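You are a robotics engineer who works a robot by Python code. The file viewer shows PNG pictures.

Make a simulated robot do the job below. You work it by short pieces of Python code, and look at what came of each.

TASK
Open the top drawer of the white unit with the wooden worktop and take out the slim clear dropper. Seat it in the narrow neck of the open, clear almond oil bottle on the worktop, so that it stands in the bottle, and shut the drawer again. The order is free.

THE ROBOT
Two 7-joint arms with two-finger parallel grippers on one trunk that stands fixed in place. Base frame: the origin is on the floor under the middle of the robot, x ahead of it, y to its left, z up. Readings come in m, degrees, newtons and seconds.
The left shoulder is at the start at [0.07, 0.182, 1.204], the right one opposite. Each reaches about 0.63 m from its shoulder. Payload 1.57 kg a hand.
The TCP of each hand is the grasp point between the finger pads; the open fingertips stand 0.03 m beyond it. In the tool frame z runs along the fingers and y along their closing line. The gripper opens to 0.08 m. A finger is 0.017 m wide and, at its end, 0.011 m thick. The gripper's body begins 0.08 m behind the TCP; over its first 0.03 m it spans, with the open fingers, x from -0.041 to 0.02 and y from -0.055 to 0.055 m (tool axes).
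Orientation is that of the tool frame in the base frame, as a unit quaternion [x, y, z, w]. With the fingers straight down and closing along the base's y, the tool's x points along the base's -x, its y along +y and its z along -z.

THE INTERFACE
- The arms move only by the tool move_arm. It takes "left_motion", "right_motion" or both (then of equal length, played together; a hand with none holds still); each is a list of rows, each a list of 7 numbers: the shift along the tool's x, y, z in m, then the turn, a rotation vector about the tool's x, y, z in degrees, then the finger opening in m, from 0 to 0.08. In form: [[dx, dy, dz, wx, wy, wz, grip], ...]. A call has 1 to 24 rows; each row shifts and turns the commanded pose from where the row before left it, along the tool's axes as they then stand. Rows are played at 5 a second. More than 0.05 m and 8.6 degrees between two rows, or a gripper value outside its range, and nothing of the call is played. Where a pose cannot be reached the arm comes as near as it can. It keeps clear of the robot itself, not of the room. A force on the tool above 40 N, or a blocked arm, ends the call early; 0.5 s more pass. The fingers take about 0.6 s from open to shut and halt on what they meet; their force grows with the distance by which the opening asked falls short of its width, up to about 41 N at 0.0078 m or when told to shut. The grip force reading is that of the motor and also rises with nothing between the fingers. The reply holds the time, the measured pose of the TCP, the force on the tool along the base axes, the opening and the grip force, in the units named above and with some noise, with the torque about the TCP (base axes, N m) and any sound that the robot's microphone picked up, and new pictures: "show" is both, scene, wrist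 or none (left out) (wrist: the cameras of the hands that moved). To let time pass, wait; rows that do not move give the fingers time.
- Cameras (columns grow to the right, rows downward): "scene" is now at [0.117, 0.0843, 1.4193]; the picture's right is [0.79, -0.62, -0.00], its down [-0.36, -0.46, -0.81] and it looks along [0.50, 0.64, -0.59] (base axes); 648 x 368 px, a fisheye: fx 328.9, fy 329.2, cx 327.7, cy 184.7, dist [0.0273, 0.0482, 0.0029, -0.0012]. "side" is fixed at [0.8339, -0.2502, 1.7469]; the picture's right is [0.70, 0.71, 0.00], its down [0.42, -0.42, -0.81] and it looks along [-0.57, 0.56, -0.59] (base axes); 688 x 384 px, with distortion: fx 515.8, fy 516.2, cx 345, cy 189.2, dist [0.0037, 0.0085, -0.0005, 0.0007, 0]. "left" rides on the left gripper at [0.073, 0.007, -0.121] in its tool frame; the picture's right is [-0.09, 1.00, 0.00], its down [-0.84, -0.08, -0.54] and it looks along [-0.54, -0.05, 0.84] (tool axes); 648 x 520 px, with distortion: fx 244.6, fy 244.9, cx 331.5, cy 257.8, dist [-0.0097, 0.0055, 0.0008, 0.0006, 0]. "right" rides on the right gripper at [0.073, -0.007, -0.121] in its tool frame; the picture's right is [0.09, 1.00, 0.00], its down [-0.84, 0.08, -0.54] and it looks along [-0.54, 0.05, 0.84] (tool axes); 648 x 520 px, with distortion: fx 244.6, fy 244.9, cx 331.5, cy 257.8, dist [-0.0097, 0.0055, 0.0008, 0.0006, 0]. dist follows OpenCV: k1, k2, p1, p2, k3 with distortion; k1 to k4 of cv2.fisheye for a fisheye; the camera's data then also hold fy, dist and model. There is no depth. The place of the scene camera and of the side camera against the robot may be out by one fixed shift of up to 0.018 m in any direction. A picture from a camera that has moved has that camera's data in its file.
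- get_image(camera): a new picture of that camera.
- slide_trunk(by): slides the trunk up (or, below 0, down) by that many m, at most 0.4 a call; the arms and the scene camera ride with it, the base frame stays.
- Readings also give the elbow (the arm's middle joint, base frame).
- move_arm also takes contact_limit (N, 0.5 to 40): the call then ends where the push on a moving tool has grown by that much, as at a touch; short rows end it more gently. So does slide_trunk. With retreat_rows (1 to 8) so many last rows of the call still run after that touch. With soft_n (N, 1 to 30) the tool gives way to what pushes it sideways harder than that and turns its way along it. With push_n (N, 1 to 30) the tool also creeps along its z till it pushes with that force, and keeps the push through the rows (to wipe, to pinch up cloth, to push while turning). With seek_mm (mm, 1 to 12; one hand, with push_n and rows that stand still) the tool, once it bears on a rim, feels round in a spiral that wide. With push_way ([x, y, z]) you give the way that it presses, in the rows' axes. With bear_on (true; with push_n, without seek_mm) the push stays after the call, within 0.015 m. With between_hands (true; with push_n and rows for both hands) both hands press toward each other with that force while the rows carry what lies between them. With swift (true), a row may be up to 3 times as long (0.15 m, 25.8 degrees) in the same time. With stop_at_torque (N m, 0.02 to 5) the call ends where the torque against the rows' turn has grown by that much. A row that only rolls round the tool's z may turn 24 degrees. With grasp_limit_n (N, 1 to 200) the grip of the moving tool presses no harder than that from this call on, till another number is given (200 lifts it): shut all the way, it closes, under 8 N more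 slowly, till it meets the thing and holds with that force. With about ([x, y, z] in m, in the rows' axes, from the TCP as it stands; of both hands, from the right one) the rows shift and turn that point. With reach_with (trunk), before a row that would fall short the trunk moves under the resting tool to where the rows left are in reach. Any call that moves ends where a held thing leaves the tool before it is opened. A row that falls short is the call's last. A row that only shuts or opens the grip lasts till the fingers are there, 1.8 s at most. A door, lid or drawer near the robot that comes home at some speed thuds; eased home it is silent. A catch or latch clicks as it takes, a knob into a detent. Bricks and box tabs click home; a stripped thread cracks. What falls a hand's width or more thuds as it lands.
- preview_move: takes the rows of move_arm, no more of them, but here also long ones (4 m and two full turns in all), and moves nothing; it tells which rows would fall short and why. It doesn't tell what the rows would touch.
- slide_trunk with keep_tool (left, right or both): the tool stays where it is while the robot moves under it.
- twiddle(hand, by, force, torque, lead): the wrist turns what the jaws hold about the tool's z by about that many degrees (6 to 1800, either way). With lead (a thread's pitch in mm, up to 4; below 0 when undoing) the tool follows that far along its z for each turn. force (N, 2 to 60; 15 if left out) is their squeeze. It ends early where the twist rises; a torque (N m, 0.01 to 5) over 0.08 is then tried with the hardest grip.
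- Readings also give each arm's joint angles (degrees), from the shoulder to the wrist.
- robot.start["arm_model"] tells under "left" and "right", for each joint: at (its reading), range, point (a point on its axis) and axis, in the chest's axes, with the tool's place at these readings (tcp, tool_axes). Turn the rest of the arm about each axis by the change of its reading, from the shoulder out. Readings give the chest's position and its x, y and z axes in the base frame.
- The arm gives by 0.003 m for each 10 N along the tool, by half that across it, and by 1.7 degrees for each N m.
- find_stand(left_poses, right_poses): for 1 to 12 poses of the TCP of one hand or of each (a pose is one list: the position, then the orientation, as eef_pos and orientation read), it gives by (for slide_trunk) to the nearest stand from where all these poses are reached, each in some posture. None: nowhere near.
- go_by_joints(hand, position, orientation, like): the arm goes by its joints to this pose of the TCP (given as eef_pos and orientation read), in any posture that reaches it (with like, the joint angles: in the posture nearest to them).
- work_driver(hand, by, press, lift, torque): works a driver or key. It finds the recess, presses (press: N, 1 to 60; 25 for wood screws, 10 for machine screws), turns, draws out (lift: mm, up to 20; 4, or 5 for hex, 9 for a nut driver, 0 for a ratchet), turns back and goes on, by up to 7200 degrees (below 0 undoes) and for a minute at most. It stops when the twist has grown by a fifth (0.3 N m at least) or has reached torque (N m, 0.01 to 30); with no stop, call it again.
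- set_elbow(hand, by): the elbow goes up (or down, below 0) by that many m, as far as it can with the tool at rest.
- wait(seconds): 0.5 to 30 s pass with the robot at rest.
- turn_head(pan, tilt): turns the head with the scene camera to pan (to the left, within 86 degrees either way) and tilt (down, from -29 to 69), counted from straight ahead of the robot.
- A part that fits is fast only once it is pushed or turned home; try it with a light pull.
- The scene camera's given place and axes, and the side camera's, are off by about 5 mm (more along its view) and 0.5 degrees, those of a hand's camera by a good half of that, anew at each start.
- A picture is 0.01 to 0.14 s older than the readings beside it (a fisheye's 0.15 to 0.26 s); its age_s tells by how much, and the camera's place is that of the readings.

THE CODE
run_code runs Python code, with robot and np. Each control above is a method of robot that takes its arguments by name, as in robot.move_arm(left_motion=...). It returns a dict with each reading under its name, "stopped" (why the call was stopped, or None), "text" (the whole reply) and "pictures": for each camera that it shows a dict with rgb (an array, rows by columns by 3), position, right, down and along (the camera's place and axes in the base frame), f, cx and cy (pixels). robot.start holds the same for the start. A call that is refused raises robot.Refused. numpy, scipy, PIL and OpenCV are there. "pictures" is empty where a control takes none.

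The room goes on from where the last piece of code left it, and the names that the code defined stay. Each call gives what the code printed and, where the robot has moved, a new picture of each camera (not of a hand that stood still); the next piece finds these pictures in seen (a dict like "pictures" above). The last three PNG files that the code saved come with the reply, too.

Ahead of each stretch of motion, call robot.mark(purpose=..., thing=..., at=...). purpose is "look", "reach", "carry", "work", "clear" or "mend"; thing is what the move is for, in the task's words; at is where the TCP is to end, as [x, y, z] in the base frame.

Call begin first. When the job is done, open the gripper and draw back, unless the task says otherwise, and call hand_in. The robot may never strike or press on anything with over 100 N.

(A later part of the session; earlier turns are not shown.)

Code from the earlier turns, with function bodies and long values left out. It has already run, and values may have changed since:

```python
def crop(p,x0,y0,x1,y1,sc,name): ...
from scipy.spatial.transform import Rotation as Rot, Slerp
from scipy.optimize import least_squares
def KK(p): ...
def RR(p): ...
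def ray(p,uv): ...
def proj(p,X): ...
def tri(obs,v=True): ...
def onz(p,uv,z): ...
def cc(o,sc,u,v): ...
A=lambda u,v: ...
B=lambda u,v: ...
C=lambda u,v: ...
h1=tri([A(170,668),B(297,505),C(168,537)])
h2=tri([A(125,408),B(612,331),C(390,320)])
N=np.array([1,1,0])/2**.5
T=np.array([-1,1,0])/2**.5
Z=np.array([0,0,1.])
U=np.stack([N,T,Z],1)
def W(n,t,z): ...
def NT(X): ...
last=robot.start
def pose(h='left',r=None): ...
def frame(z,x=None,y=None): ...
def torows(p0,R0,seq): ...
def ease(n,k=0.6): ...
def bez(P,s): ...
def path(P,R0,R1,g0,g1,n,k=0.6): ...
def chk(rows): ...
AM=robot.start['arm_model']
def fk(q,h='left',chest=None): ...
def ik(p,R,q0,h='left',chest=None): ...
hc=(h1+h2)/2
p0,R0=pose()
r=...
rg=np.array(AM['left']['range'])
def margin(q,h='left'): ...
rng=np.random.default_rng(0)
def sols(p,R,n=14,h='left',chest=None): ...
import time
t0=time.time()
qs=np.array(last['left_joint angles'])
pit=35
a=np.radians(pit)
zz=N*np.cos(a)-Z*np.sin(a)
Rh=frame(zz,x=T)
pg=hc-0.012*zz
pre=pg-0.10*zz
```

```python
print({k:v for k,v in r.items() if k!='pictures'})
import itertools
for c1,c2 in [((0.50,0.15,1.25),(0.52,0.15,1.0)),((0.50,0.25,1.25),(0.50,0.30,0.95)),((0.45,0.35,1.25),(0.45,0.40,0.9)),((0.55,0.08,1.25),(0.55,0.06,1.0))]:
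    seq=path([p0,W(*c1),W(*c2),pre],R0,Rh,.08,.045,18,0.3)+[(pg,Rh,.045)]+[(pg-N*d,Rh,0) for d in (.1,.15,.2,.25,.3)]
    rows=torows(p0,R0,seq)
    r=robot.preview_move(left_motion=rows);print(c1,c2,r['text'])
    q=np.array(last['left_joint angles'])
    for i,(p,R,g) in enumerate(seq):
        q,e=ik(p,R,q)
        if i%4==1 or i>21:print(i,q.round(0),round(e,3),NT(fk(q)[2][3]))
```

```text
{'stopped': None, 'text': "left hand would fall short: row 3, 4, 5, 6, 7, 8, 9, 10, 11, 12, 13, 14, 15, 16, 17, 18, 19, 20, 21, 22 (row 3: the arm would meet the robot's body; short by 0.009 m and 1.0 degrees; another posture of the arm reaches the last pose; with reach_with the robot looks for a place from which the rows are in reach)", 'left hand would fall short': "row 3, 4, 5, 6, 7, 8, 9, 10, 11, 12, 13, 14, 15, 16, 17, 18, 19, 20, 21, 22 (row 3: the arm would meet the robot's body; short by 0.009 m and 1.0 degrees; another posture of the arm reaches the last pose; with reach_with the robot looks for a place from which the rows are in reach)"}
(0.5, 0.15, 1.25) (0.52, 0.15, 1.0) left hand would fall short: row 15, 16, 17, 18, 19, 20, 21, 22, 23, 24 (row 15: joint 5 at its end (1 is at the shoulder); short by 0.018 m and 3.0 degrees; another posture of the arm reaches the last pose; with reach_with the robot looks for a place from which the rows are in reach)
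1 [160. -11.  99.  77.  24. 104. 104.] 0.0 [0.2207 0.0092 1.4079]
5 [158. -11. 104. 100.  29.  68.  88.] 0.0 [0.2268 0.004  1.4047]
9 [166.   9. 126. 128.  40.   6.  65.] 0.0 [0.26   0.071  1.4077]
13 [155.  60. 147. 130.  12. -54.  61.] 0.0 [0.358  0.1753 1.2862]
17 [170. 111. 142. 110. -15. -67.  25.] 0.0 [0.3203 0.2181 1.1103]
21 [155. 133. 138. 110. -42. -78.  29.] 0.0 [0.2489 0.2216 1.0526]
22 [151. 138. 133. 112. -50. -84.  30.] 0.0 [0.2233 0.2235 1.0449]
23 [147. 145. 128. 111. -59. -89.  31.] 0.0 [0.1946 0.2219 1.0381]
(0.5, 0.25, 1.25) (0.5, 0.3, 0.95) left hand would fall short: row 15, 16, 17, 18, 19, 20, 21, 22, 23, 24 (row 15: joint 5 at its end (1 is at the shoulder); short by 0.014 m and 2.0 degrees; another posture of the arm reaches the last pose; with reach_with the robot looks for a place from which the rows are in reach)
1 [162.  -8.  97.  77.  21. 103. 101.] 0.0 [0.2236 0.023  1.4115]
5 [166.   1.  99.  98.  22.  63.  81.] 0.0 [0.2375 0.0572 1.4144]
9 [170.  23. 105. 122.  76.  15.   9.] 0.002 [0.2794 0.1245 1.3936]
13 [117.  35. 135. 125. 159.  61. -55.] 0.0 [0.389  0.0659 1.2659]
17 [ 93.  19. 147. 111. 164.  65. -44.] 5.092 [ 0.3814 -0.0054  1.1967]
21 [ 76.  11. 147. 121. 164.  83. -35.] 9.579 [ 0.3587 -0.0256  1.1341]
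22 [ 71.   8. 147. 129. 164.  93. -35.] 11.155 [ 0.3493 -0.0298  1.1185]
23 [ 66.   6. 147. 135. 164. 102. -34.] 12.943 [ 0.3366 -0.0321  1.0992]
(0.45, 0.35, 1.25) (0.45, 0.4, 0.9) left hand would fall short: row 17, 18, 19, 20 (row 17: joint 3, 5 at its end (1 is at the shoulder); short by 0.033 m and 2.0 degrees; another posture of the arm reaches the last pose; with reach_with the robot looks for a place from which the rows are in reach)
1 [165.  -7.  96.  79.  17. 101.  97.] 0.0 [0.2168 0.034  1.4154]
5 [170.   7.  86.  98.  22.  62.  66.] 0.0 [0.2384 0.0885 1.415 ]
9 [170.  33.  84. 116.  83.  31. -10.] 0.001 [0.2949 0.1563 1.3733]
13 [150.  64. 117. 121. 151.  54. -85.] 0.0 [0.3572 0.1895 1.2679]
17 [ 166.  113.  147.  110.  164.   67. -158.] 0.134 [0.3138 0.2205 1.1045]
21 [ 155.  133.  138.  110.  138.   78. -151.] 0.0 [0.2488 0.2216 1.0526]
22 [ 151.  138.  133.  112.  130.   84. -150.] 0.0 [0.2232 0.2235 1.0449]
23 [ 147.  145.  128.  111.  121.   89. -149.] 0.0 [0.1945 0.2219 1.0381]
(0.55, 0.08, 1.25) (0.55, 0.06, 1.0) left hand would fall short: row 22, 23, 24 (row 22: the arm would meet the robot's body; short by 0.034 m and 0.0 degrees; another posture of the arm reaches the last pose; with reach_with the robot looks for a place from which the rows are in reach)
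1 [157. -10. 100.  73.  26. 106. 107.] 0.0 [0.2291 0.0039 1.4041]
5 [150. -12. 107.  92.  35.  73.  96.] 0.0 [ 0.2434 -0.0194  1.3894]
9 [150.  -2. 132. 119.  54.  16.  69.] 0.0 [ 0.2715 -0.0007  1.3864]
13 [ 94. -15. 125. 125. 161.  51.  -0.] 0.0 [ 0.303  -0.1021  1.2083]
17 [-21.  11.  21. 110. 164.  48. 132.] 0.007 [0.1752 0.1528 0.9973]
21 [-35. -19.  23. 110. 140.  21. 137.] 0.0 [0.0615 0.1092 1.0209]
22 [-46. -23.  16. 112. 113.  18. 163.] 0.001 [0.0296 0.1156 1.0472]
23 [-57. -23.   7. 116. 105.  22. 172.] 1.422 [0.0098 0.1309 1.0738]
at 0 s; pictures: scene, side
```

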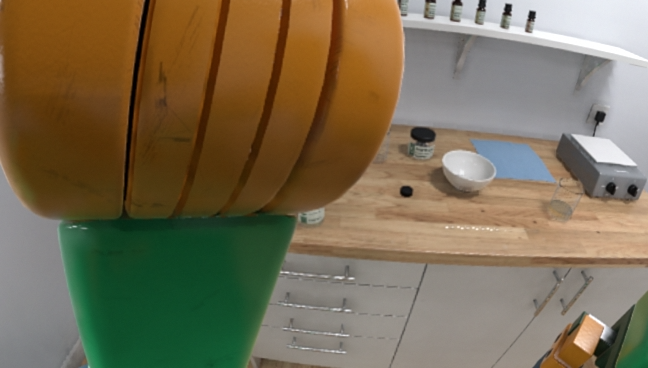

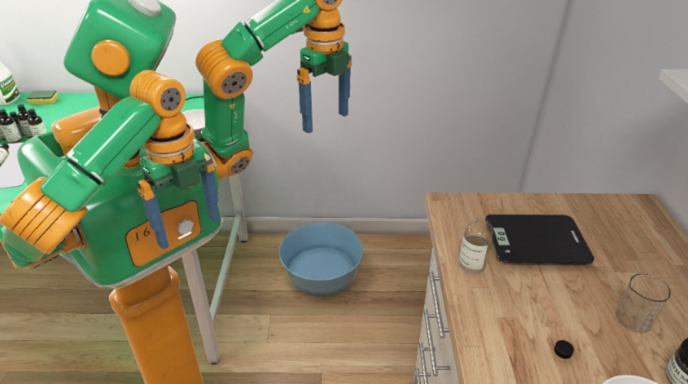

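```python
from scipy.optimize import minimize
q1,e=ik(pre,Rh,np.array([-16,58,-22,103,-17,-60,12.]))
def legs(qv,n=8):
    return [qs+(qv-qs)*s for s in np.linspace(0,1,n+1)]+[qv+(q1-qv)*s for s in np.linspace(0,1,n+1)[1:]]
def cost(qv):
    F=[fk(q) for q in legs(qv)]
    P=np.array([f[0] for f in F]);L=np.linalg.norm(np.diff(P,axis=0),axis=1).sum()
    Ar=sum((a[1].inv()*b[1]).magnitude() for a,b in zip(F[:-1],F[1:]))
    pn=NT(P);pen=np.maximum(0,pn[:,0]-0.55).sum()*3
    wr=NT(np.array([f[2][5] for f in F]));pen+=np.maximum(0,0.345-wr[:,0]).sum()*3
    return L+0.1*Ar+pen
best=[]
for seed in ([100,-3,140,120,3,-50,120],[120,30,90,110,10,0,60],[60,60,0,100,0,0,30]):
    o=minimize(cost,np.array(seed,float),bounds=[(a+8,b-8) for a,b in rg],method='L-BFGS-B',options=dict(eps=0.05,maxiter=40))
    print(o.x.round(0),o.fun);best.append((o.fun,o.x))
qv=min(best,key=lambda b:b[0])[1]
for q in legs(qv):
    p,R,pts=fk(q);print(q.round(0),NT(p),NT(R.apply([0,0,1])).round(2),'elbow',NT(pts[3]).round(2),'wrist',NT(pts[5]).round(2))
```

```text
[-44.  31.  49.  59.  -6. 107.  -1.] 1.2858037704214644
[-44.  34.  47.  55.  -7. 107.  -1.] 1.2824167668108477
[-43.  35.  42.  51.  -3. 107.   5.] 1.2808701761529746
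[161. -13.  98.  73.  23. 115. 108.] [0.3705 0.0767 1.3035] [ 0. -0. -1.] elbow [0.21 0.01 1.41] wrist [0.37 0.08 1.51]
[135.  -7.  91.  71.  20. 114.  95.] [0.3963 0.0997 1.2495] [-0.31  0.32 -0.9 ] elbow [ 0.28 -0.03  1.36] wrist [0.46 0.03 1.44]
[110.  -1.  84.  68.  17. 113.  82.] [0.4037 0.1328 1.2123] [-0.56  0.59 -0.58] elbow [ 0.34 -0.05  1.28] wrist [0.52 0.01 1.33]
[ 85.   5.  77.  65.  13. 112.  70.] [0.4041 0.163  1.1976] [-0.7   0.7  -0.11] elbow [ 0.36 -0.04  1.19] wrist [0.55 0.02 1.22]
[ 59.  11.  70.  62.  10. 111.  57.] [0.4087 0.1782 1.1972] [-0.67  0.62  0.41] elbow [ 0.35 -0.01  1.1 ] wrist [0.55 0.05 1.11]
[ 34.  17.  63.  59.   7. 110.  44.] [0.4216 0.1746 1.193 ] [-0.46  0.34  0.82] elbow [0.32 0.05 1.04] wrist [0.52 0.1  1.02]
[  8.  23.  56.  57.   4. 109.  31.] [0.4365 0.1595 1.1673] [-0.16 -0.08  0.98] elbow [0.28 0.12 1.01] wrist [0.47 0.18 0.96]
[-17.  29.  49.  54.   0. 108.  18.] [0.4388 0.1493 1.1134] [ 0.15 -0.51  0.84] elbow [0.24 0.19 1.03] wrist [0.41 0.26 0.94]
[-43.  35.  42.  51.  -3. 107.   5.] [0.4132 0.1622 1.0432] [ 0.33 -0.84  0.44] elbow [0.21 0.25 1.07] wrist [0.34 0.34 0.95]
[-40.  39.  34.  58.  -5.  86.   6.] [0.4687 0.1178 1.0077] [ 0.44 -0.86  0.27] elbow [0.22 0.25 1.07] wrist [0.38 0.3  0.95]
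[-37.  42.  26.  66.  -6.  64.   7.] [0.5078 0.076  0.968 ] [ 0.52 -0.85  0.07] elbow [0.23 0.24 1.07] wrist [0.4  0.25 0.95]
[-34.  45.  19.  73.  -8.  43.   8.] [0.5321 0.0424 0.9287] [ 0.58 -0.81 -0.13] elbow [0.24 0.24 1.07] wrist [0.41 0.21 0.96]
[-32.  48.  11.  80. -10.  21.   9.] [0.5447 0.0207 0.8943] [ 0.62 -0.71 -0.32] elbow [0.26 0.24 1.07] wrist [0.41 0.17 0.96]
[-29.  51.   3.  88. -12.  -0.  10.] [0.5487 0.0125 0.8689] [ 0.67 -0.58 -0.47] elbow [0.27 0.23 1.07] wrist [0.41 0.13 0.97]
[-26.  54.  -5.  95. -13. -22.  12.] [0.5465 0.0173 0.8553] [ 0.72 -0.4  -0.57] elbow [0.28 0.23 1.08] wrist [0.4  0.1  0.97]
[-24.  57. -13. 102. -15. -43.  13.] [0.5392 0.0336 0.8552] [ 0.77 -0.21 -0.6 ] elbow [0.29 0.23 1.08] wrist [0.38 0.08 0.98]
[-21.  60. -21. 110. -17. -65.  14.] [0.5269 0.0588 0.869 ] [ 0.82  0.   -0.57] elbow [0.3  0.23 1.09] wrist [0.35 0.06 0.99]
at 0 s; pictures: none, as the robot has not moved
```

```python
def cost(qv):
    F=[fk(q) for q in legs(qv,6)]
    P=np.array([f[0] for f in F]);L=np.linalg.norm(np.diff(P,axis=0),axis=1).sum()
    zs=np.array([f[1].apply([0,0,1]) for f in F]);Az=np.linalg.norm(np.diff(zs,axis=0),axis=1).sum()
    pn=NT(P);pen=np.maximum(0,pn[:,0]-0.56-np.clip(pn[:,2]-1.1,0,1)).sum()*3
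    wr=NT(np.array([f[2][5] for f in F]));pen+=np.maximum(0,0.345-wr[:,0]).sum()*3
    return L+0.15*Az+pen
best=[]
for seed in ([100,-3,140,120,3,-50,60],[90,-10,120,110,0,-50,60],[30,10,90,100,-60,-30,60],[60,0,110,100,-60,60,60]):
    o=minimize(lambda x:cost(x*100),np.array(seed,float)/100,bounds=[((a+10)/100,(b-10)/100) for a,b in rg],method='L-BFGS-B',options=dict(eps=0.0005,maxiter=30))
    print((o.x*100).round(0),o.fun);best.append((o.fun,o.x*100))
qv=min(best,key=lambda b:b[0])[1]
for q in legs(qv):
    p,R,pts=fk(q);print(q.round(0),NT(p),NT(R.apply([0,0,1])).round(2),'elbow',NT(pts[3]).round(2),'wrist',NT(pts[5]).round(2))
print(cost((qs+q1)/2))
for tgt in ([-22,35,3,103,161,52,-16],):
  for s_ in np.linspace(0,1,11):
    q=qs+(np.array(tgt)-qs)*s_;p,R,pts=fk(q);print(q.round(0),NT(p),NT(R.apply([0,0,1])).round(2),'elbow',NT(pts[3]).round(2),'wrist',NT(pts[5]).round(2))
```

```text
[ 14. -13.  57. 121.  71. -16.  60.] 1.6614778041213656
[ 97. -13. 113. 134.  33. -76.  60.] 1.6052246751562858
[ 42. -13.  66. 134. -64.   5.  60.] 1.83416977677449
[ -3. -11.  47.  81. -16.  82.  60.] 1.5629874304693023
[161. -13.  98.  73.  23. 115. 108.] [0.3705 0.0767 1.3035] [ 0. -0. -1.] elbow [0.21 0.01 1.41] wrist [0.37 0.08 1.51]
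[140. -13.  91.  74.  18. 111. 102.] [0.3889 0.0962 1.2657] [-0.2   0.34 -0.92] elbow [ 0.26 -0.04  1.37] wrist [0.43 0.02 1.46]
[120. -13.  85.  75.  13. 107.  96.] [0.3971 0.1176 1.244 ] [-0.37  0.64 -0.67] elbow [ 0.29 -0.07  1.31] wrist [ 0.48 -0.02  1.38]
[ 99. -12.  79.  76.   8. 103.  90.] [0.4034 0.1309 1.2371] [-0.47  0.83 -0.29] elbow [ 0.31 -0.09  1.24] wrist [ 0.5  -0.04  1.3 ]
[ 79. -12.  72.  77.   4.  99.  84.] [0.4137 0.1293 1.2365] [-0.46  0.88  0.15] elbow [ 0.31 -0.09  1.17] wrist [ 0.51 -0.05  1.21]
[ 58. -12.  66.  78.  -1.  95.  78.] [0.4291 0.111  1.2294] [-0.32  0.76  0.56] elbow [ 0.3  -0.07  1.1 ] wrist [ 0.5  -0.05  1.11]
[ 38. -12.  60.  79.  -6.  90.  72.] [0.4452 0.0806 1.2038] [-0.09  0.51  0.85] elbow [ 0.26 -0.04  1.04] wrist [ 0.46 -0.03  1.02]
[ 17. -11.  53.  80. -11.  86.  66.] [0.4529 0.0477 1.1534] [0.19 0.18 0.96] elbow [0.22 0.01 1.  ] wrist [0.41 0.01 0.95]
[ -3. -11.  47.  81. -16.  82.  60.] [0.4413 0.0239 1.0801] [ 0.46 -0.17  0.87] elbow [0.16 0.06 0.99] wrist [0.34 0.06 0.9 ]
[ -6.  -2.  39.  84. -16.  64.  54.] [ 0.4922 -0.0043  1.0808] [ 0.57 -0.34  0.75] elbow [0.18 0.09 0.98] wrist [0.37 0.07 0.92]
[ -8.   7.  30.  88. -16.  46.  48.] [ 0.5288 -0.038   1.0681] [ 0.65 -0.49  0.57] elbow [0.2  0.11 0.99] wrist [0.39 0.07 0.95]
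[-10.  16.  22.  92. -16.  27.  43.] [ 0.551  -0.0679  1.0403] [ 0.71 -0.61  0.35] elbow [0.22 0.14 1.  ] wrist [0.4  0.06 0.97]
[-12.  25.  13.  95. -16.   9.  37.] [ 0.5601 -0.085   0.9998] [ 0.75 -0.66  0.09] elbow [0.23 0.16 1.01] wrist [0.4  0.05 0.98]
[-14.  33.   5.  99. -16.  -9.  31.] [ 0.5589 -0.0819  0.953 ] [ 0.77 -0.61 -0.18] elbow [0.25 0.18 1.02] wrist [0.4  0.05 0.99]
[-16.  42.  -4. 103. -17. -28.  25.] [ 0.5509 -0.0552  0.909 ] [ 0.78 -0.47 -0.4 ] elbow [0.27 0.2  1.04] wrist [0.39 0.04 0.99]
[-19.  51. -12. 106. -17. -46.  20.] [ 0.5394 -0.0061  0.878 ] [ 0.8  -0.26 -0.54] elbow [0.28 0.21 1.06] wrist [0.37 0.05 0.99]
[-21.  60. -21. 110. -17. -65.  14.] [0.5269 0.0588 0.869 ] [ 0.82  0.   -0.57] elbow [0.3  0.23 1.09] wrist [0.35 0.06 0.99]
2.5049192256475776
[161. -13.  98.  73.  23. 115. 108.] [0.3705 0.0767 1.3035] [ 0. -0. -1.] elbow [0.21 0.01 1.41] wrist [0.37 0.08 1.51]
[143.  -8.  88.  76.  37. 109.  96.] [0.4238 0.0732 1.2493] [-0.03  0.03 -1.  ] elbow [ 0.27 -0.02  1.38] wrist [0.43 0.07 1.46]
[124.  -3.  79.  79.  51. 103.  83.] [0.4674 0.0926 1.1949] [-0.01  0.14 -0.99] elbow [ 0.31 -0.04  1.33] wrist [0.47 0.06 1.4 ]
[106.   1.  69.  82.  64.  96.  71.] [0.5021 0.1316 1.1529] [ 0.05  0.32 -0.95] elbow [ 0.34 -0.05  1.27] wrist [0.49 0.06 1.35]
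[88.  6. 60. 85. 78. 90. 59.] [0.5316 0.1779 1.1329] [ 0.14  0.55 -0.83] elbow [ 0.36 -0.04  1.21] wrist [0.5  0.06 1.31]
[69. 11. 50. 88. 92. 84. 46.] [0.5619 0.2126 1.1349] [ 0.27  0.74 -0.62] elbow [ 0.36 -0.02  1.14] wrist [0.51 0.06 1.26]
[ 51.  16.  41.  91. 106.  77.  34.] [0.5971 0.2176 1.1438] [ 0.45  0.82 -0.36] elbow [0.35 0.01 1.09] wrist [0.5  0.05 1.22]
[ 33.  21.  31.  94. 120.  71.  21.] [0.632  0.1867 1.1337] [ 0.67  0.73 -0.15] elbow [0.33 0.05 1.05] wrist [0.49 0.03 1.17]
[ 15.  25.  22.  97. 133.  65.   9.] [0.65   0.1316 1.0811] [ 0.86  0.5  -0.11] elbow [0.3  0.1  1.02] wrist [0.47 0.03 1.1 ]
[ -4.  30.  12. 100. 147.  58.  -4.] [0.627  0.0791 0.9818] [ 0.94  0.22 -0.27] elbow [0.27 0.15 1.02] wrist [0.43 0.03 1.04]
[-22.  35.   3. 103. 161.  52. -16.] [0.5438 0.0583 0.8594] [ 0.82 -0.   -0.57] elbow [0.24 0.2  1.03] wrist [0.37 0.06 0.98]
at 0 s; pictures: none, as the robot has not moved
```

```python
def pitched(pit,yaw=0):
    a=np.radians(pit);b=np.radians(yaw);return (N*np.cos(b)+T*np.sin(b))*np.cos(a)-Z*np.sin(a)
def bestik(p,R,q0,h='left',chest=None):
    rg=np.array(AM[h]['range']);mid=rg.mean(1);hw=(rg[:,1]-rg[:,0])/2
    q0=np.clip(np.array(q0,float),rg[:,0]+.01,rg[:,1]-.01)
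    def f(q):
        a,b,_=fk(q,h,chest);return np.r_[(a-p)*100,(b*R.inv()).as_rotvec()*20,0.3*((q-mid)/hw)**3]
    s=least_squares(f,q0,bounds=(rg[:,0],rg[:,1]),max_nfev=60)
    return s.x,np.linalg.norm(s.fun[:6])
for nm,p,R in [('handle35',pg,frame(pitched(35),x=-T)),('handle45',pg,frame(pitched(45),x=-T)),('pre45',pg-.08*pitched(45),frame(pitched(45),x=-T)),('pulled45',pg-.28*N,frame(pitched(45),x=-T)),
   ('pick x-n',W(.52,.06,.79),frame(-Z,x=-N)),('pick x-t',W(.52,.06,.79),frame(-Z,x=-T)),('pick x+n',W(.52,.06,.79),frame(-Z,x=N)),
   ('bot0',W(.69,.07,1.19),frame(pitched(0),x=-Z)),('bot0lo',W(.69,.07,1.07),frame(pitched(0),x=-Z)),('bot30',W(.69,.07,1.19),frame(pitched(30),x=-Z)),('bot30lo',W(.69,.07,1.07),frame(pitched(30),x=-Z))]:
    for sd in ([0,60,-40,100,140,60,0],):
        q,e=bestik(p,R,sd);print(nm,q.round(0),round(e,2),round(margin(q)))
for tp,pit in (((0.50,0.06,0.93),50),((0.47,0.08,0.95),60)):
  tgt,e=bestik(W(*tp),frame(pitched(pit),x=-T),[0,60,-40,100,140,60,0]);print(e)
  for s_ in np.linspace(0,1,11):
    q=qs+(np.array(tgt)-qs)*s_;p,R,pts=fk(q);print(q.round(0),NT(p),NT(R.apply([0,0,1])).round(2),'elbow',NT(pts[3]).round(2),'wrist',NT(pts[5]).round(2))
```

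```text
handle35 [ -0.  34.  -4.  67. 159.  33. -14.] 0.01 5
handle45 [  46.   -2.   95.   67.  164.   34. -141.] 0.84 0
pre45 [  47.  -20.   91.  103.  164.   53. -142.] 1.21 0
pulled45 [-40.  38. -35. 121. 135.  78.  18.] 0.01 23
pick x-n [ 34.  56. -54.  51.  76. -62.  34.] 0.0 49
pick x-t [ 37.  57. -61.  51.  80. -60. 124.] 0.0 48
pick x+n [ 59.  11. 105.  51. 111.  66. -26.] 0.0 34
bot0 [  10.   55.   13.  100.  164.   51. -121.] 1.82 0
bot0lo [ -2.  58.   1.  90. 146.  44. -88.] 0.01 18
bot30 [-14. 109.  17.  84.  60. -55.  59.] 0.0 38
bot30lo [-44. 147. -34.  87. 164.  20.  18.] 1.17 0
0.14590341495320086
[161. -13.  98.  73.  23. 115. 108.] [0.3705 0.0767 1.3035] [ 0. -0. -1.] elbow [0.21 0.01 1.41] wrist [0.37 0.08 1.51]
[147. -14.  94.  79.  37. 112.  85.] [0.4025 0.0351 1.2581] [-0.04 -0.05 -1.  ] elbow [ 0.24 -0.03  1.39] wrist [0.41 0.05 1.47]
[134. -15.  91.  85.  51. 109.  62.] [0.4294 0.0032 1.2067] [-0.05 -0.09 -0.99] elbow [ 0.26 -0.06  1.35] wrist [0.44 0.02 1.42]
[121. -16.  88.  90.  65. 105.  39.] [ 0.4522 -0.0173  1.1522] [-0.03 -0.12 -0.99] elbow [ 0.28 -0.08  1.31] wrist [0.46 0.01 1.36]
[107. -17.  85.  96.  79. 102.  16.] [ 0.4713 -0.0256  1.0981] [ 0.02 -0.13 -0.99] elbow [ 0.29 -0.1   1.27] wrist [0.47 0.   1.31]
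[ 94. -18.  81. 102.  94.  99.  -7.] [ 0.4867 -0.0221  1.0476] [ 0.1  -0.12 -0.99] elbow [ 0.3  -0.11  1.22] wrist [0.47 0.   1.25]
[ 80. -19.  78. 107. 108.  95. -30.] [ 0.4983 -0.0089  1.0041] [ 0.2  -0.08 -0.98] elbow [ 0.29 -0.11  1.17] wrist [0.46 0.01 1.21]
[ 67. -20.  75. 113. 122.  92. -53.] [0.5059 0.0104 0.97  ] [ 0.32 -0.04 -0.95] elbow [ 0.28 -0.1   1.13] wrist [0.44 0.02 1.17]
[ 53. -21.  72. 118. 136.  89. -76.] [0.509  0.0311 0.9468] [ 0.43  0.   -0.9 ] elbow [ 0.26 -0.09  1.08] wrist [0.42 0.03 1.14]
[ 40. -22.  68. 124. 150.  85. -99.] [0.5074 0.0488 0.9341] [ 0.54  0.02 -0.84] elbow [ 0.23 -0.07  1.05] wrist [0.39 0.04 1.11]
[  27.  -23.   65.  130.  164.   82. -122.] [0.5005 0.0597 0.9304] [ 0.64  0.   -0.77] elbow [ 0.2  -0.04  1.02] wrist [0.37 0.06 1.09]
1.3706655514888848
[161. -13.  98.  73.  23. 115. 108.] [0.3705 0.0767 1.3035] [ 0. -0. -1.] elbow [0.21 0.01 1.41] wrist [0.37 0.08 1.51]
[141.   3.  84.  79.  37. 107. 108.] [0.4213 0.1223 1.2173] [-0.12 -0.06 -0.99] elbow [0.3  0.01 1.37] wrist [0.45 0.14 1.43]
[121.  19.  70.  86.  51.  99. 107.] [0.424  0.2146 1.1518] [-0.15  0.07 -0.99] elbow [0.36 0.02 1.31] wrist [0.46 0.2  1.36]
[101.  35.  56.  92.  65.  91. 106.] [0.38   0.3308 1.158 ] [-0.21  0.43 -0.88] elbow [0.39 0.06 1.25] wrist [0.42 0.24 1.34]
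[ 81.  51.  43.  98.  79.  83. 105.] [0.3217 0.4071 1.2664] [-0.33  0.82 -0.47] elbow [0.4  0.12 1.2 ] wrist [0.39 0.24 1.37]
[ 61.  67.  29. 104.  94.  75. 105.] [0.3054 0.3719 1.4358] [-0.37  0.9   0.23] elbow [0.38 0.17 1.19] wrist [0.38 0.18 1.39]
[ 42.  83.  15. 110. 108.  66. 104.] [0.3643 0.2122 1.5518] [-0.16  0.49  0.86] elbow [0.35 0.21 1.2 ] wrist [0.4  0.11 1.37]
[ 22.  99.   2. 116. 122.  58. 103.] [0.4692 0.0093 1.5087] [ 0.26 -0.19  0.95] elbow [0.34 0.23 1.24] wrist [0.41 0.05 1.31]
[  2. 115. -12. 123. 136.  50. 102.] [ 0.5457 -0.1085  1.3092] [ 0.62 -0.68  0.4 ] elbow [0.33 0.21 1.29] wrist [0.42 0.03 1.23]
[-18. 131. -26. 129. 150.  42. 102.] [ 0.5414 -0.069   1.0757] [ 0.69 -0.6  -0.39] elbow [0.34 0.16 1.33] wrist [0.4  0.06 1.16]
[-38. 147. -40. 135. 164.  34. 101.] [0.4709 0.0861 0.948 ] [ 0.5  -0.06 -0.87] elbow [0.36 0.09 1.33] wrist [0.37 0.1  1.13]
at 0 s; pictures: none, as the robot has not moved
```

```python
q1,e=ik(pre,Rh,np.array([-25,48,-8,110,-18,-60,0.]));print(q1,e)
def cost(qv):
    F=[fk(q) for q in legs(qv,6)]
    P=np.array([f[0] for f in F]);L=np.linalg.norm(np.diff(P,axis=0),axis=1).sum()
    zs=np.array([f[1].apply([0,0,1]) for f in F]);Az=np.linalg.norm(np.diff(zs,axis=0),axis=1).sum()
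    pn=NT(P);pen=np.maximum(0,pn[:,0]-0.57-np.clip(pn[:,2]-1.1,0,1)).sum()*3
    wr=NT(np.array([f[2][5] for f in F]));pen+=np.maximum(0,0.32-wr[:,0]).sum()*3
    return L+0.1*Az+pen
best=[]
for seed in ([97,-13,113,134,33,-76,60],[50,-13,100,120,10,-60,60],[14,-13,57,121,71,-16,60],[30,-10,80,120,0,-60,60]):
    o=minimize(lambda x:cost(x*100),np.array(seed,float)/100,bounds=[((a+5)/100,(b-5)/100) for a,b in rg],method='L-BFGS-B',options=dict(eps=0.0005,maxiter=40))
    print((o.x*100).round(0),o.fun);best.append((o.fun,o.x*100))
for b in sorted(best,key=lambda b:b[0])[:2]:
  print(b[0])
  for q in legs(b[1]):
    p,R,pts=fk(q);print(q.round(0),NT(p),NT(R.apply([0,0,1])).round(2),'elbow',NT(pts[3]).round(2),'wrist',NT(pts[5]).round(2))
```

```text
[-25.7609  48.6593  -7.1974 109.8472 -18.5408 -60.6244   0.0627] 5.695279605387357e-06
[101. -18. 112. 139.  32. -70.  60.] 1.330983511975389
[ -2. -18.  73. 124.  41. -40.  60.] 1.0720274607818618
[  1. -18.  75. 126.  46. -45.  60.] 1.0673958254682077
[  3. -18.  80. 127.  49. -53.  60.] 1.0676591447470645
1.0673958254682077
[161. -13.  98.  73.  23. 115. 108.] [0.3705 0.0767 1.3035] [ 0. -0. -1.] elbow [0.21 0.01 1.41] wrist [0.37 0.08 1.51]
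[141. -14.  95.  80.  26.  95. 102.] [0.4395 0.0949 1.2411] [ 0.03  0.32 -0.95] elbow [ 0.26 -0.04  1.37] wrist [0.43 0.03 1.44]
[121. -14.  92.  86.  29.  75.  96.] [0.4874 0.131  1.1866] [ 0.08  0.62 -0.78] elbow [ 0.29 -0.08  1.31] wrist [0.47 0.   1.35]
[101. -15.  89.  93.  32.  55.  90.] [0.5197 0.1723 1.1501] [ 0.17  0.84 -0.52] elbow [ 0.3  -0.1   1.25] wrist [ 0.48 -0.    1.26]
[ 81. -15.  87. 100.  35.  35.  84.] [0.5434 0.2038 1.1314] [ 0.33  0.92 -0.22] elbow [ 0.3  -0.1   1.17] wrist [0.48 0.01 1.18]
[ 61. -16.  84. 106.  37.  15.  78.] [0.5622 0.214  1.1198] [0.54 0.84 0.05] elbow [ 0.29 -0.08  1.1 ] wrist [0.45 0.04 1.11]
[ 41. -17.  81. 113.  40.  -5.  72.] [0.573  0.2    1.0993] [0.78 0.6  0.17] elbow [ 0.25 -0.05  1.04] wrist [0.41 0.07 1.06]
[ 21. -17.  78. 119.  43. -25.  66.] [0.5656 0.1699 1.0573] [0.96 0.28 0.09] elbow [ 0.21 -0.01  1.  ] wrist [0.36 0.11 1.04]
[  1. -18.  75. 126.  46. -45.  60.] [0.526  0.1397 0.994 ] [ 0.98 -0.03 -0.19] elbow [0.15 0.04 0.99] wrist [0.32 0.15 1.03]
[ -2. -10.  65. 124.  38. -47.  53.] [0.5501 0.1096 0.9992] [ 0.96 -0.13 -0.23] elbow [0.17 0.07 0.99] wrist [0.35 0.14 1.05]
[ -6.  -1.  55. 122.  30. -49.  45.] [0.5649 0.0795 0.9957] [ 0.93 -0.2  -0.3 ] elbow [0.18 0.09 0.99] wrist [0.37 0.12 1.06]
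[ -9.   7.  44. 120.  22. -51.  38.] [0.5712 0.0532 0.9834] [ 0.89 -0.24 -0.39] elbow [0.2  0.12 0.99] wrist [0.38 0.1  1.06]
[-12.  15.  34. 118.  14. -53.  30.] [0.57   0.0343 0.9636] [ 0.85 -0.23 -0.47] elbow [0.21 0.15 1.  ] wrist [0.39 0.08 1.06]
[-16.  24.  24. 116.   6. -55.  23.] [0.5632 0.0253 0.939 ] [ 0.82 -0.19 -0.54] elbow [0.22 0.17 1.01] wrist [0.39 0.06 1.05]
[-19.  32.  13. 114.  -2. -57.  15.] [0.5526 0.0269 0.913 ] [ 0.8  -0.12 -0.58] elbow [0.24 0.19 1.02] wrist [0.38 0.05 1.04]
[-22.  40.   3. 112. -10. -59.   8.] [0.5401 0.0387 0.8888] [ 0.8  -0.05 -0.59] elbow [0.25 0.21 1.04] wrist [0.37 0.05 1.01]
[-26.  49.  -7. 110. -19. -61.   0.] [0.5269 0.0588 0.869 ] [ 0.82  0.   -0.57] elbow [0.26 0.22 1.06] wrist [0.35 0.06 0.99]
1.0676591447470645
[161. -13.  98.  73.  23. 115. 108.] [0.3705 0.0767 1.3035] [ 0. -0. -1.] elbow [0.21 0.01 1.41] wrist [0.37 0.08 1.51]
[141. -14.  96.  80.  26.  94. 102.] [0.4431 0.0935 1.2401] [ 0.05  0.31 -0.95] elbow [ 0.25 -0.04  1.37] wrist [0.43 0.03 1.44]
[121. -14.  93.  87.  30.  73.  96.] [0.4943 0.1281 1.1833] [ 0.11  0.6  -0.79] elbow [ 0.29 -0.08  1.32] wrist [0.47 0.   1.35]
[102. -15.  91.  94.  33.  52.  90.] [0.5285 0.1688 1.1437] [ 0.21  0.82 -0.54] elbow [ 0.3  -0.1   1.25] wrist [ 0.48 -0.    1.26]
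[ 82. -16.  89. 100.  36.  31.  84.] [0.5519 0.2009 1.1222] [ 0.37  0.9  -0.24] elbow [ 0.3  -0.1   1.17] wrist [0.47 0.01 1.17]
[ 62. -16.  87. 107.  39.  10.  78.] [0.5683 0.2122 1.1094] [0.59 0.81 0.02] elbow [ 0.29 -0.08  1.1 ] wrist [0.44 0.04 1.11]
[ 42. -17.  85. 114.  43. -11.  72.] [0.5753 0.1989 1.0898] [0.81 0.57 0.14] elbow [ 0.25 -0.05  1.05] wrist [0.4  0.08 1.06]
[ 23. -17.  82. 120.  46. -32.  66.] [0.563  0.1684 1.0507] [0.97 0.24 0.06] elbow [ 0.21 -0.01  1.01] wrist [0.36 0.12 1.04]
[  3. -18.  80. 127.  49. -53.  60.] [0.5181 0.1371 0.9912] [ 0.97 -0.08 -0.22] elbow [0.16 0.04 0.99] wrist [0.31 0.15 1.04]
[ -1. -10.  69. 125.  41. -54.  52.] [0.5435 0.1119 0.9962] [ 0.95 -0.16 -0.27] elbow [0.17 0.06 0.99] wrist [0.34 0.15 1.05]
[ -4.  -1.  58. 123.  32. -55.  45.] [0.5604 0.0856 0.9937] [ 0.92 -0.22 -0.34] elbow [0.19 0.09 0.98] wrist [0.37 0.13 1.07]
[ -8.   7.  47. 121.  24. -56.  38.] [0.5689 0.0617 0.9829] [ 0.88 -0.23 -0.42] elbow [0.2  0.12 0.99] wrist [0.38 0.11 1.07]
[-11.  15.  37. 119.  15. -57.  30.] [0.57   0.0435 0.9649] [ 0.84 -0.21 -0.5 ] elbow [0.21 0.15 1.  ] wrist [0.39 0.09 1.07]
[-15.  24.  26. 116.   7. -58.  23.] [0.5649 0.0336 0.9417] [ 0.81 -0.16 -0.56] elbow [0.23 0.17 1.01] wrist [0.39 0.07 1.06]
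[-19.  32.  15. 114.  -2. -59.  15.] [0.5551 0.033  0.9162] [ 0.8  -0.1  -0.59] elbow [0.24 0.19 1.02] wrist [0.39 0.05 1.04]
[-22.  40.   4. 112. -10. -60.   8.] [0.5421 0.0418 0.8912] [ 0.8  -0.04 -0.59] elbow [0.25 0.21 1.04] wrist [0.37 0.05 1.02]
[-26.  49.  -7. 110. -19. -61.   0.] [0.5269 0.0588 0.869 ] [ 0.82  0.   -0.57] elbow [0.26 0.22 1.06] wrist [0.35 0.06 0.99]
at 0 s; pictures: none, as the robot has not moved
```

```python
bd=[((a+5)/100,(b-5)/100) for a,b in rg];bd[1]=(0.0,1.4)
o=minimize(lambda x:cost(x*100),np.array([-6,1,58,122,40,-45,40.])/100,bounds=bd,method='L-BFGS-B',options=dict(eps=0.0005,maxiter=40))
qv=o.x*100;qv[6]=25;print(o.fun)
for q in legs(qv):
    p,R,pts=fk(q);print(q.round(0),NT(p),NT(R.apply([0,0,1])).round(2),NT(R.apply([1,0,0])).round(2),'elbow',(pts[3]).round(2),'wrist',NT(pts[5]).round(2))
```

```text
1.1917297530211424
[161. -13.  98.  73.  23. 115. 108.] [0.3705 0.0767 1.3035] [ 0. -0. -1.] [-0.71  0.71 -0.  ] elbow [0.14 0.15 1.41] wrist [0.37 0.08 1.51]
[140. -11.  93.  79.  25.  95.  98.] [0.4402 0.1111 1.2406] [ 0.01  0.34 -0.94] [-0.63  0.73  0.26] elbow [0.21 0.16 1.37] wrist [0.44 0.04 1.44]
[119. -10.  88.  85.  27.  75.  87.] [0.4845 0.166  1.1959] [ 0.02  0.67 -0.74] [-0.49  0.65  0.58] elbow [0.26 0.17 1.31] wrist [0.48 0.03 1.35]
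[98. -8. 83. 91. 30. 54. 77.] [0.5146 0.2199 1.1826] [ 0.09  0.91 -0.4 ] [-0.26  0.41  0.87] elbow [0.29 0.17 1.24] wrist [0.49 0.03 1.27]
[76. -6. 78. 97. 32. 34. 67.] [0.5436 0.2486 1.1939] [ 0.26  0.97 -0.01] [0.01 0.   1.  ] elbow [0.29 0.18 1.16] wrist [0.49 0.05 1.2 ]
[ 55.  -4.  73. 103.  34.  13.  56.] [0.5771 0.2371 1.2049] [0.52 0.8  0.31] [ 0.24 -0.48  0.84] elbow [0.25 0.19 1.08] wrist [0.47 0.07 1.14]
[ 34.  -3.  68. 109.  36.  -7.  46.] [0.6068 0.1891 1.1847] [0.8  0.44 0.4 ] [ 0.29 -0.87  0.39] elbow [0.2  0.19 1.03] wrist [0.44 0.1  1.1 ]
[ 13.  -1.  63. 115.  38. -27.  35.] [0.6107 0.1275 1.1152] [0.98 0.04 0.2 ] [ 0.07 -0.98 -0.17] elbow [0.13 0.2  0.99] wrist [0.4  0.12 1.07]
[ -8.   1.  58. 121.  41. -48.  25.] [0.5646 0.0854 1.0069] [ 0.93 -0.26 -0.25] [-0.36 -0.75 -0.56] elbow [0.05 0.2  0.99] wrist [0.37 0.14 1.06]
[-10.   7.  50. 119.  33. -49.  22.] [0.5697 0.0614 0.9934] [ 0.9  -0.29 -0.33] [-0.44 -0.53 -0.72] elbow [0.05 0.23 0.99] wrist [0.38 0.12 1.06]
[-13.  13.  41. 118.  26. -51.  19.] [0.5701 0.0428 0.9759] [ 0.86 -0.3  -0.42] [-0.5  -0.27 -0.82] elbow [0.04 0.25 1.  ] wrist [0.39 0.11 1.06]
[-15.  19.  33. 117.  18. -52.  16.] [0.5668 0.0306 0.9559] [ 0.82 -0.27 -0.5 ] [-0.51  0.02 -0.86] elbow [0.04 0.26 1.  ] wrist [0.39 0.09 1.06]
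[-17.  25.  25. 115.  11. -54.  13.] [0.5608 0.0252 0.9348] [ 0.8  -0.22 -0.56] [-0.48  0.32 -0.82] elbow [0.03 0.28 1.01] wrist [0.39 0.07 1.05]
[-19.  31.  17. 114.   4. -56.   9.] [0.5531 0.0263 0.9145] [ 0.78 -0.16 -0.6 ] [-0.41  0.59 -0.69] elbow [0.03 0.3  1.02] wrist [0.39 0.06 1.04]
[-21.  37.   9. 113.  -4. -57.   6.] [0.5446 0.0332 0.8962] [ 0.78 -0.1  -0.61] [-0.3   0.81 -0.51] elbow [0.03 0.32 1.04] wrist [0.38 0.05 1.02]
[-24.  43.   1. 111. -11. -59.   3.] [0.5358 0.0445 0.8808] [ 0.8  -0.04 -0.6 ] [-0.16  0.95 -0.27] elbow [0.03 0.33 1.05] wrist [0.37 0.05 1.01]
[-26.  49.  -7. 110. -19. -61.   0.] [0.5269 0.0588 0.869 ] [ 0.82  0.   -0.57] [-0.  1.  0.] elbow [0.03 0.34 1.06] wrist [0.35 0.06 0.99]
at 0 s; pictures: none, as the robot has not moved
```

```python
qv=np.array([-7,-7,63,125,40,-50,30.])
pv,Rv,_=fk(qv)
Pp=np.array([fk(qs+(qv-qs)*s)[0] for s in np.linspace(0,1,15)])
d=(pv-p0)/np.linalg.norm(pv-p0);dev=np.linalg.norm(np.cross(Pp-p0,d),axis=1).max()
print(dev);print(NT(np.array([fk(q)[0] for q in legs(qv,6)])))
def show(r,h='left'):
    global last
    last=r
    p,R=pose(h);print('t',r['t'],'stopped',r['stopped']);print(' NT',NT(p),'x',NT(R.apply([1,0,0])),'z',NT(R.apply([0,0,1])),'F(nt)',NT(r[h+'_wrist_force']).round(1),'tq',r[h+'_wrist_torque'],'gap',r[h+'_finger_gap'],r[h+'_gripper_force'],'q',r[h+'_joint angles'],'chest',r['chest position'])
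    for k in r:
        if k not in robot.start: print(' ',k,r[k])
assert dev<0.19
robot.mark(purpose='reach',thing='top drawer handle',at=pg.tolist())
r=robot.go_by_joints(hand='left',position=pv.tolist(),orientation=Rv.as_quat().tolist(),like=qv.tolist());show(r)
if r['stopped'] is None and np.abs(np.array(r['left_joint angles'])-qv).max()<25:
    r=robot.go_by_joints(hand='left',position=pre.tolist(),orientation=Rh.as_quat().tolist(),like=q1.tolist());show(r)
```

```text
0.17752729942594098
[[0.3705 0.0767 1.3035]
 [0.4573 0.1223 1.2222]
 [0.5069 0.1909 1.1776]
 [0.5444 0.2336 1.1762]
 [0.5825 0.2166 1.1742]
 [0.5979 0.1536 1.1158]
 [0.5432 0.1012 0.9945]
 [0.557  0.0685 0.9838]
 [0.561  0.0432 0.9646]
 [0.5573 0.0292 0.9395]
 [0.5489 0.028  0.9126]
 [0.5382 0.0388 0.8881]
 [0.5269 0.0588 0.869 ]]
t 5.2 stopped None
 NT [0.5445 0.1001 0.9954] x [-0.3006 -0.8566 -0.4194] z [ 0.9412 -0.1952 -0.2758] F(nt) [0.4 0.  0.2] tq [0.01, 0.01, 0.0] gap 0.0802 0.0 q [-7.7, -6.8, 62.3, 125.4, 39.6, -49.5, 31.1] chest [0.0023, 0.0018, 1.204]
t 7.2 stopped None
 NT [0.5259 0.0586 0.8696] x [-0.0023  1.      0.0018] z [ 0.8178  0.0029 -0.5756] F(nt) [-0.2  0.1 -0.8] tq [-0.02, 0.02, -0.02] gap 0.0802 0.1 q [-25.9, 47.8, -6.6, 110.5, -18.9, -61.2, -1.0] chest [0.0013, 0.0014, 1.2047]
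at 7 s; pictures: scene, left, side
```

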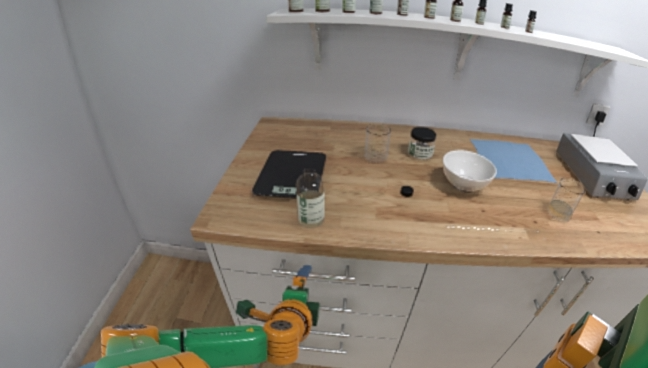

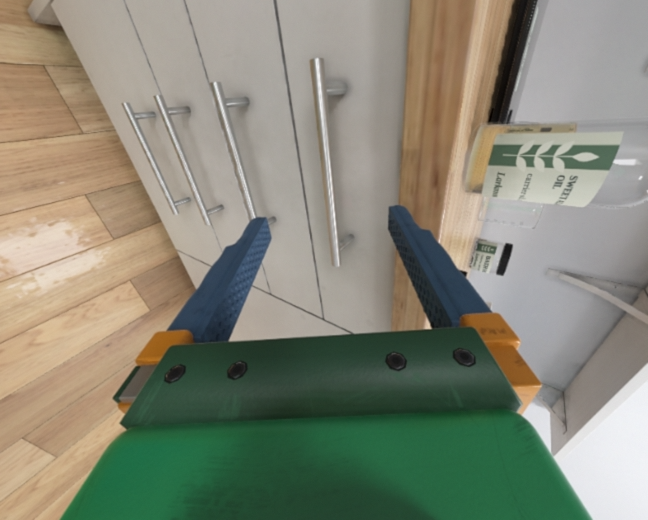

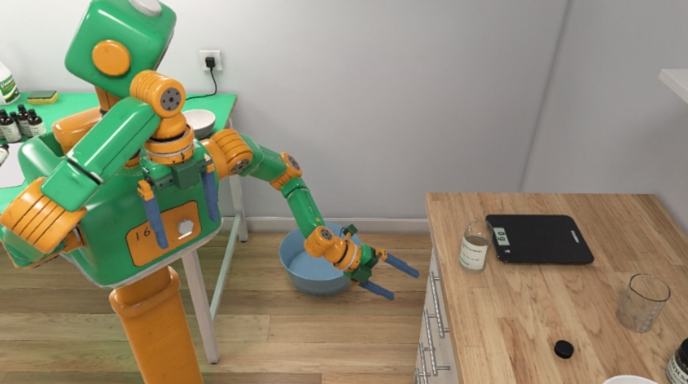

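```python
P1=dict(seen)
def avg(cam,n=6):
    ps=[]
    for i in range(n):
        g=robot.get_image(camera=cam)
        ps.append(g['pictures'][cam] if 'pictures' in g else g)
    p=dict(ps[-1]);p['rgbf']=np.mean([q['rgb'].astype(float) for q in ps],0);p['rgb']=p['rgbf'].round().astype(np.uint8)
    for k in ('position','right','down','along'): p[k]=np.mean([q[k] for q in ps],0)
    print(cam,'pos sd',np.std([q['position'] for q in ps],0))
    return p
for c in ('left','scene','side','right'): P1[c]=avg(c,4)
crop(P1['left'],280,40,440,290,5,'a.png')
crop(P1['left'],440,90,648,240,6,'b.png')
crop(P1['scene'],255,150,375,290,8,'c.png')
print(proj(P1['left'],[h1,h2]))
```

```text
left pos sd [0. 0. 0.]
scene pos sd [0. 0. 0.]
side pos sd [0. 0. 0.]
right pos sd [0. 0. 0.]
[[340.7946 274.1163]
 [323.0248  65.7154]]
at 7 s; pictures: a.png, b.png, c.png
```

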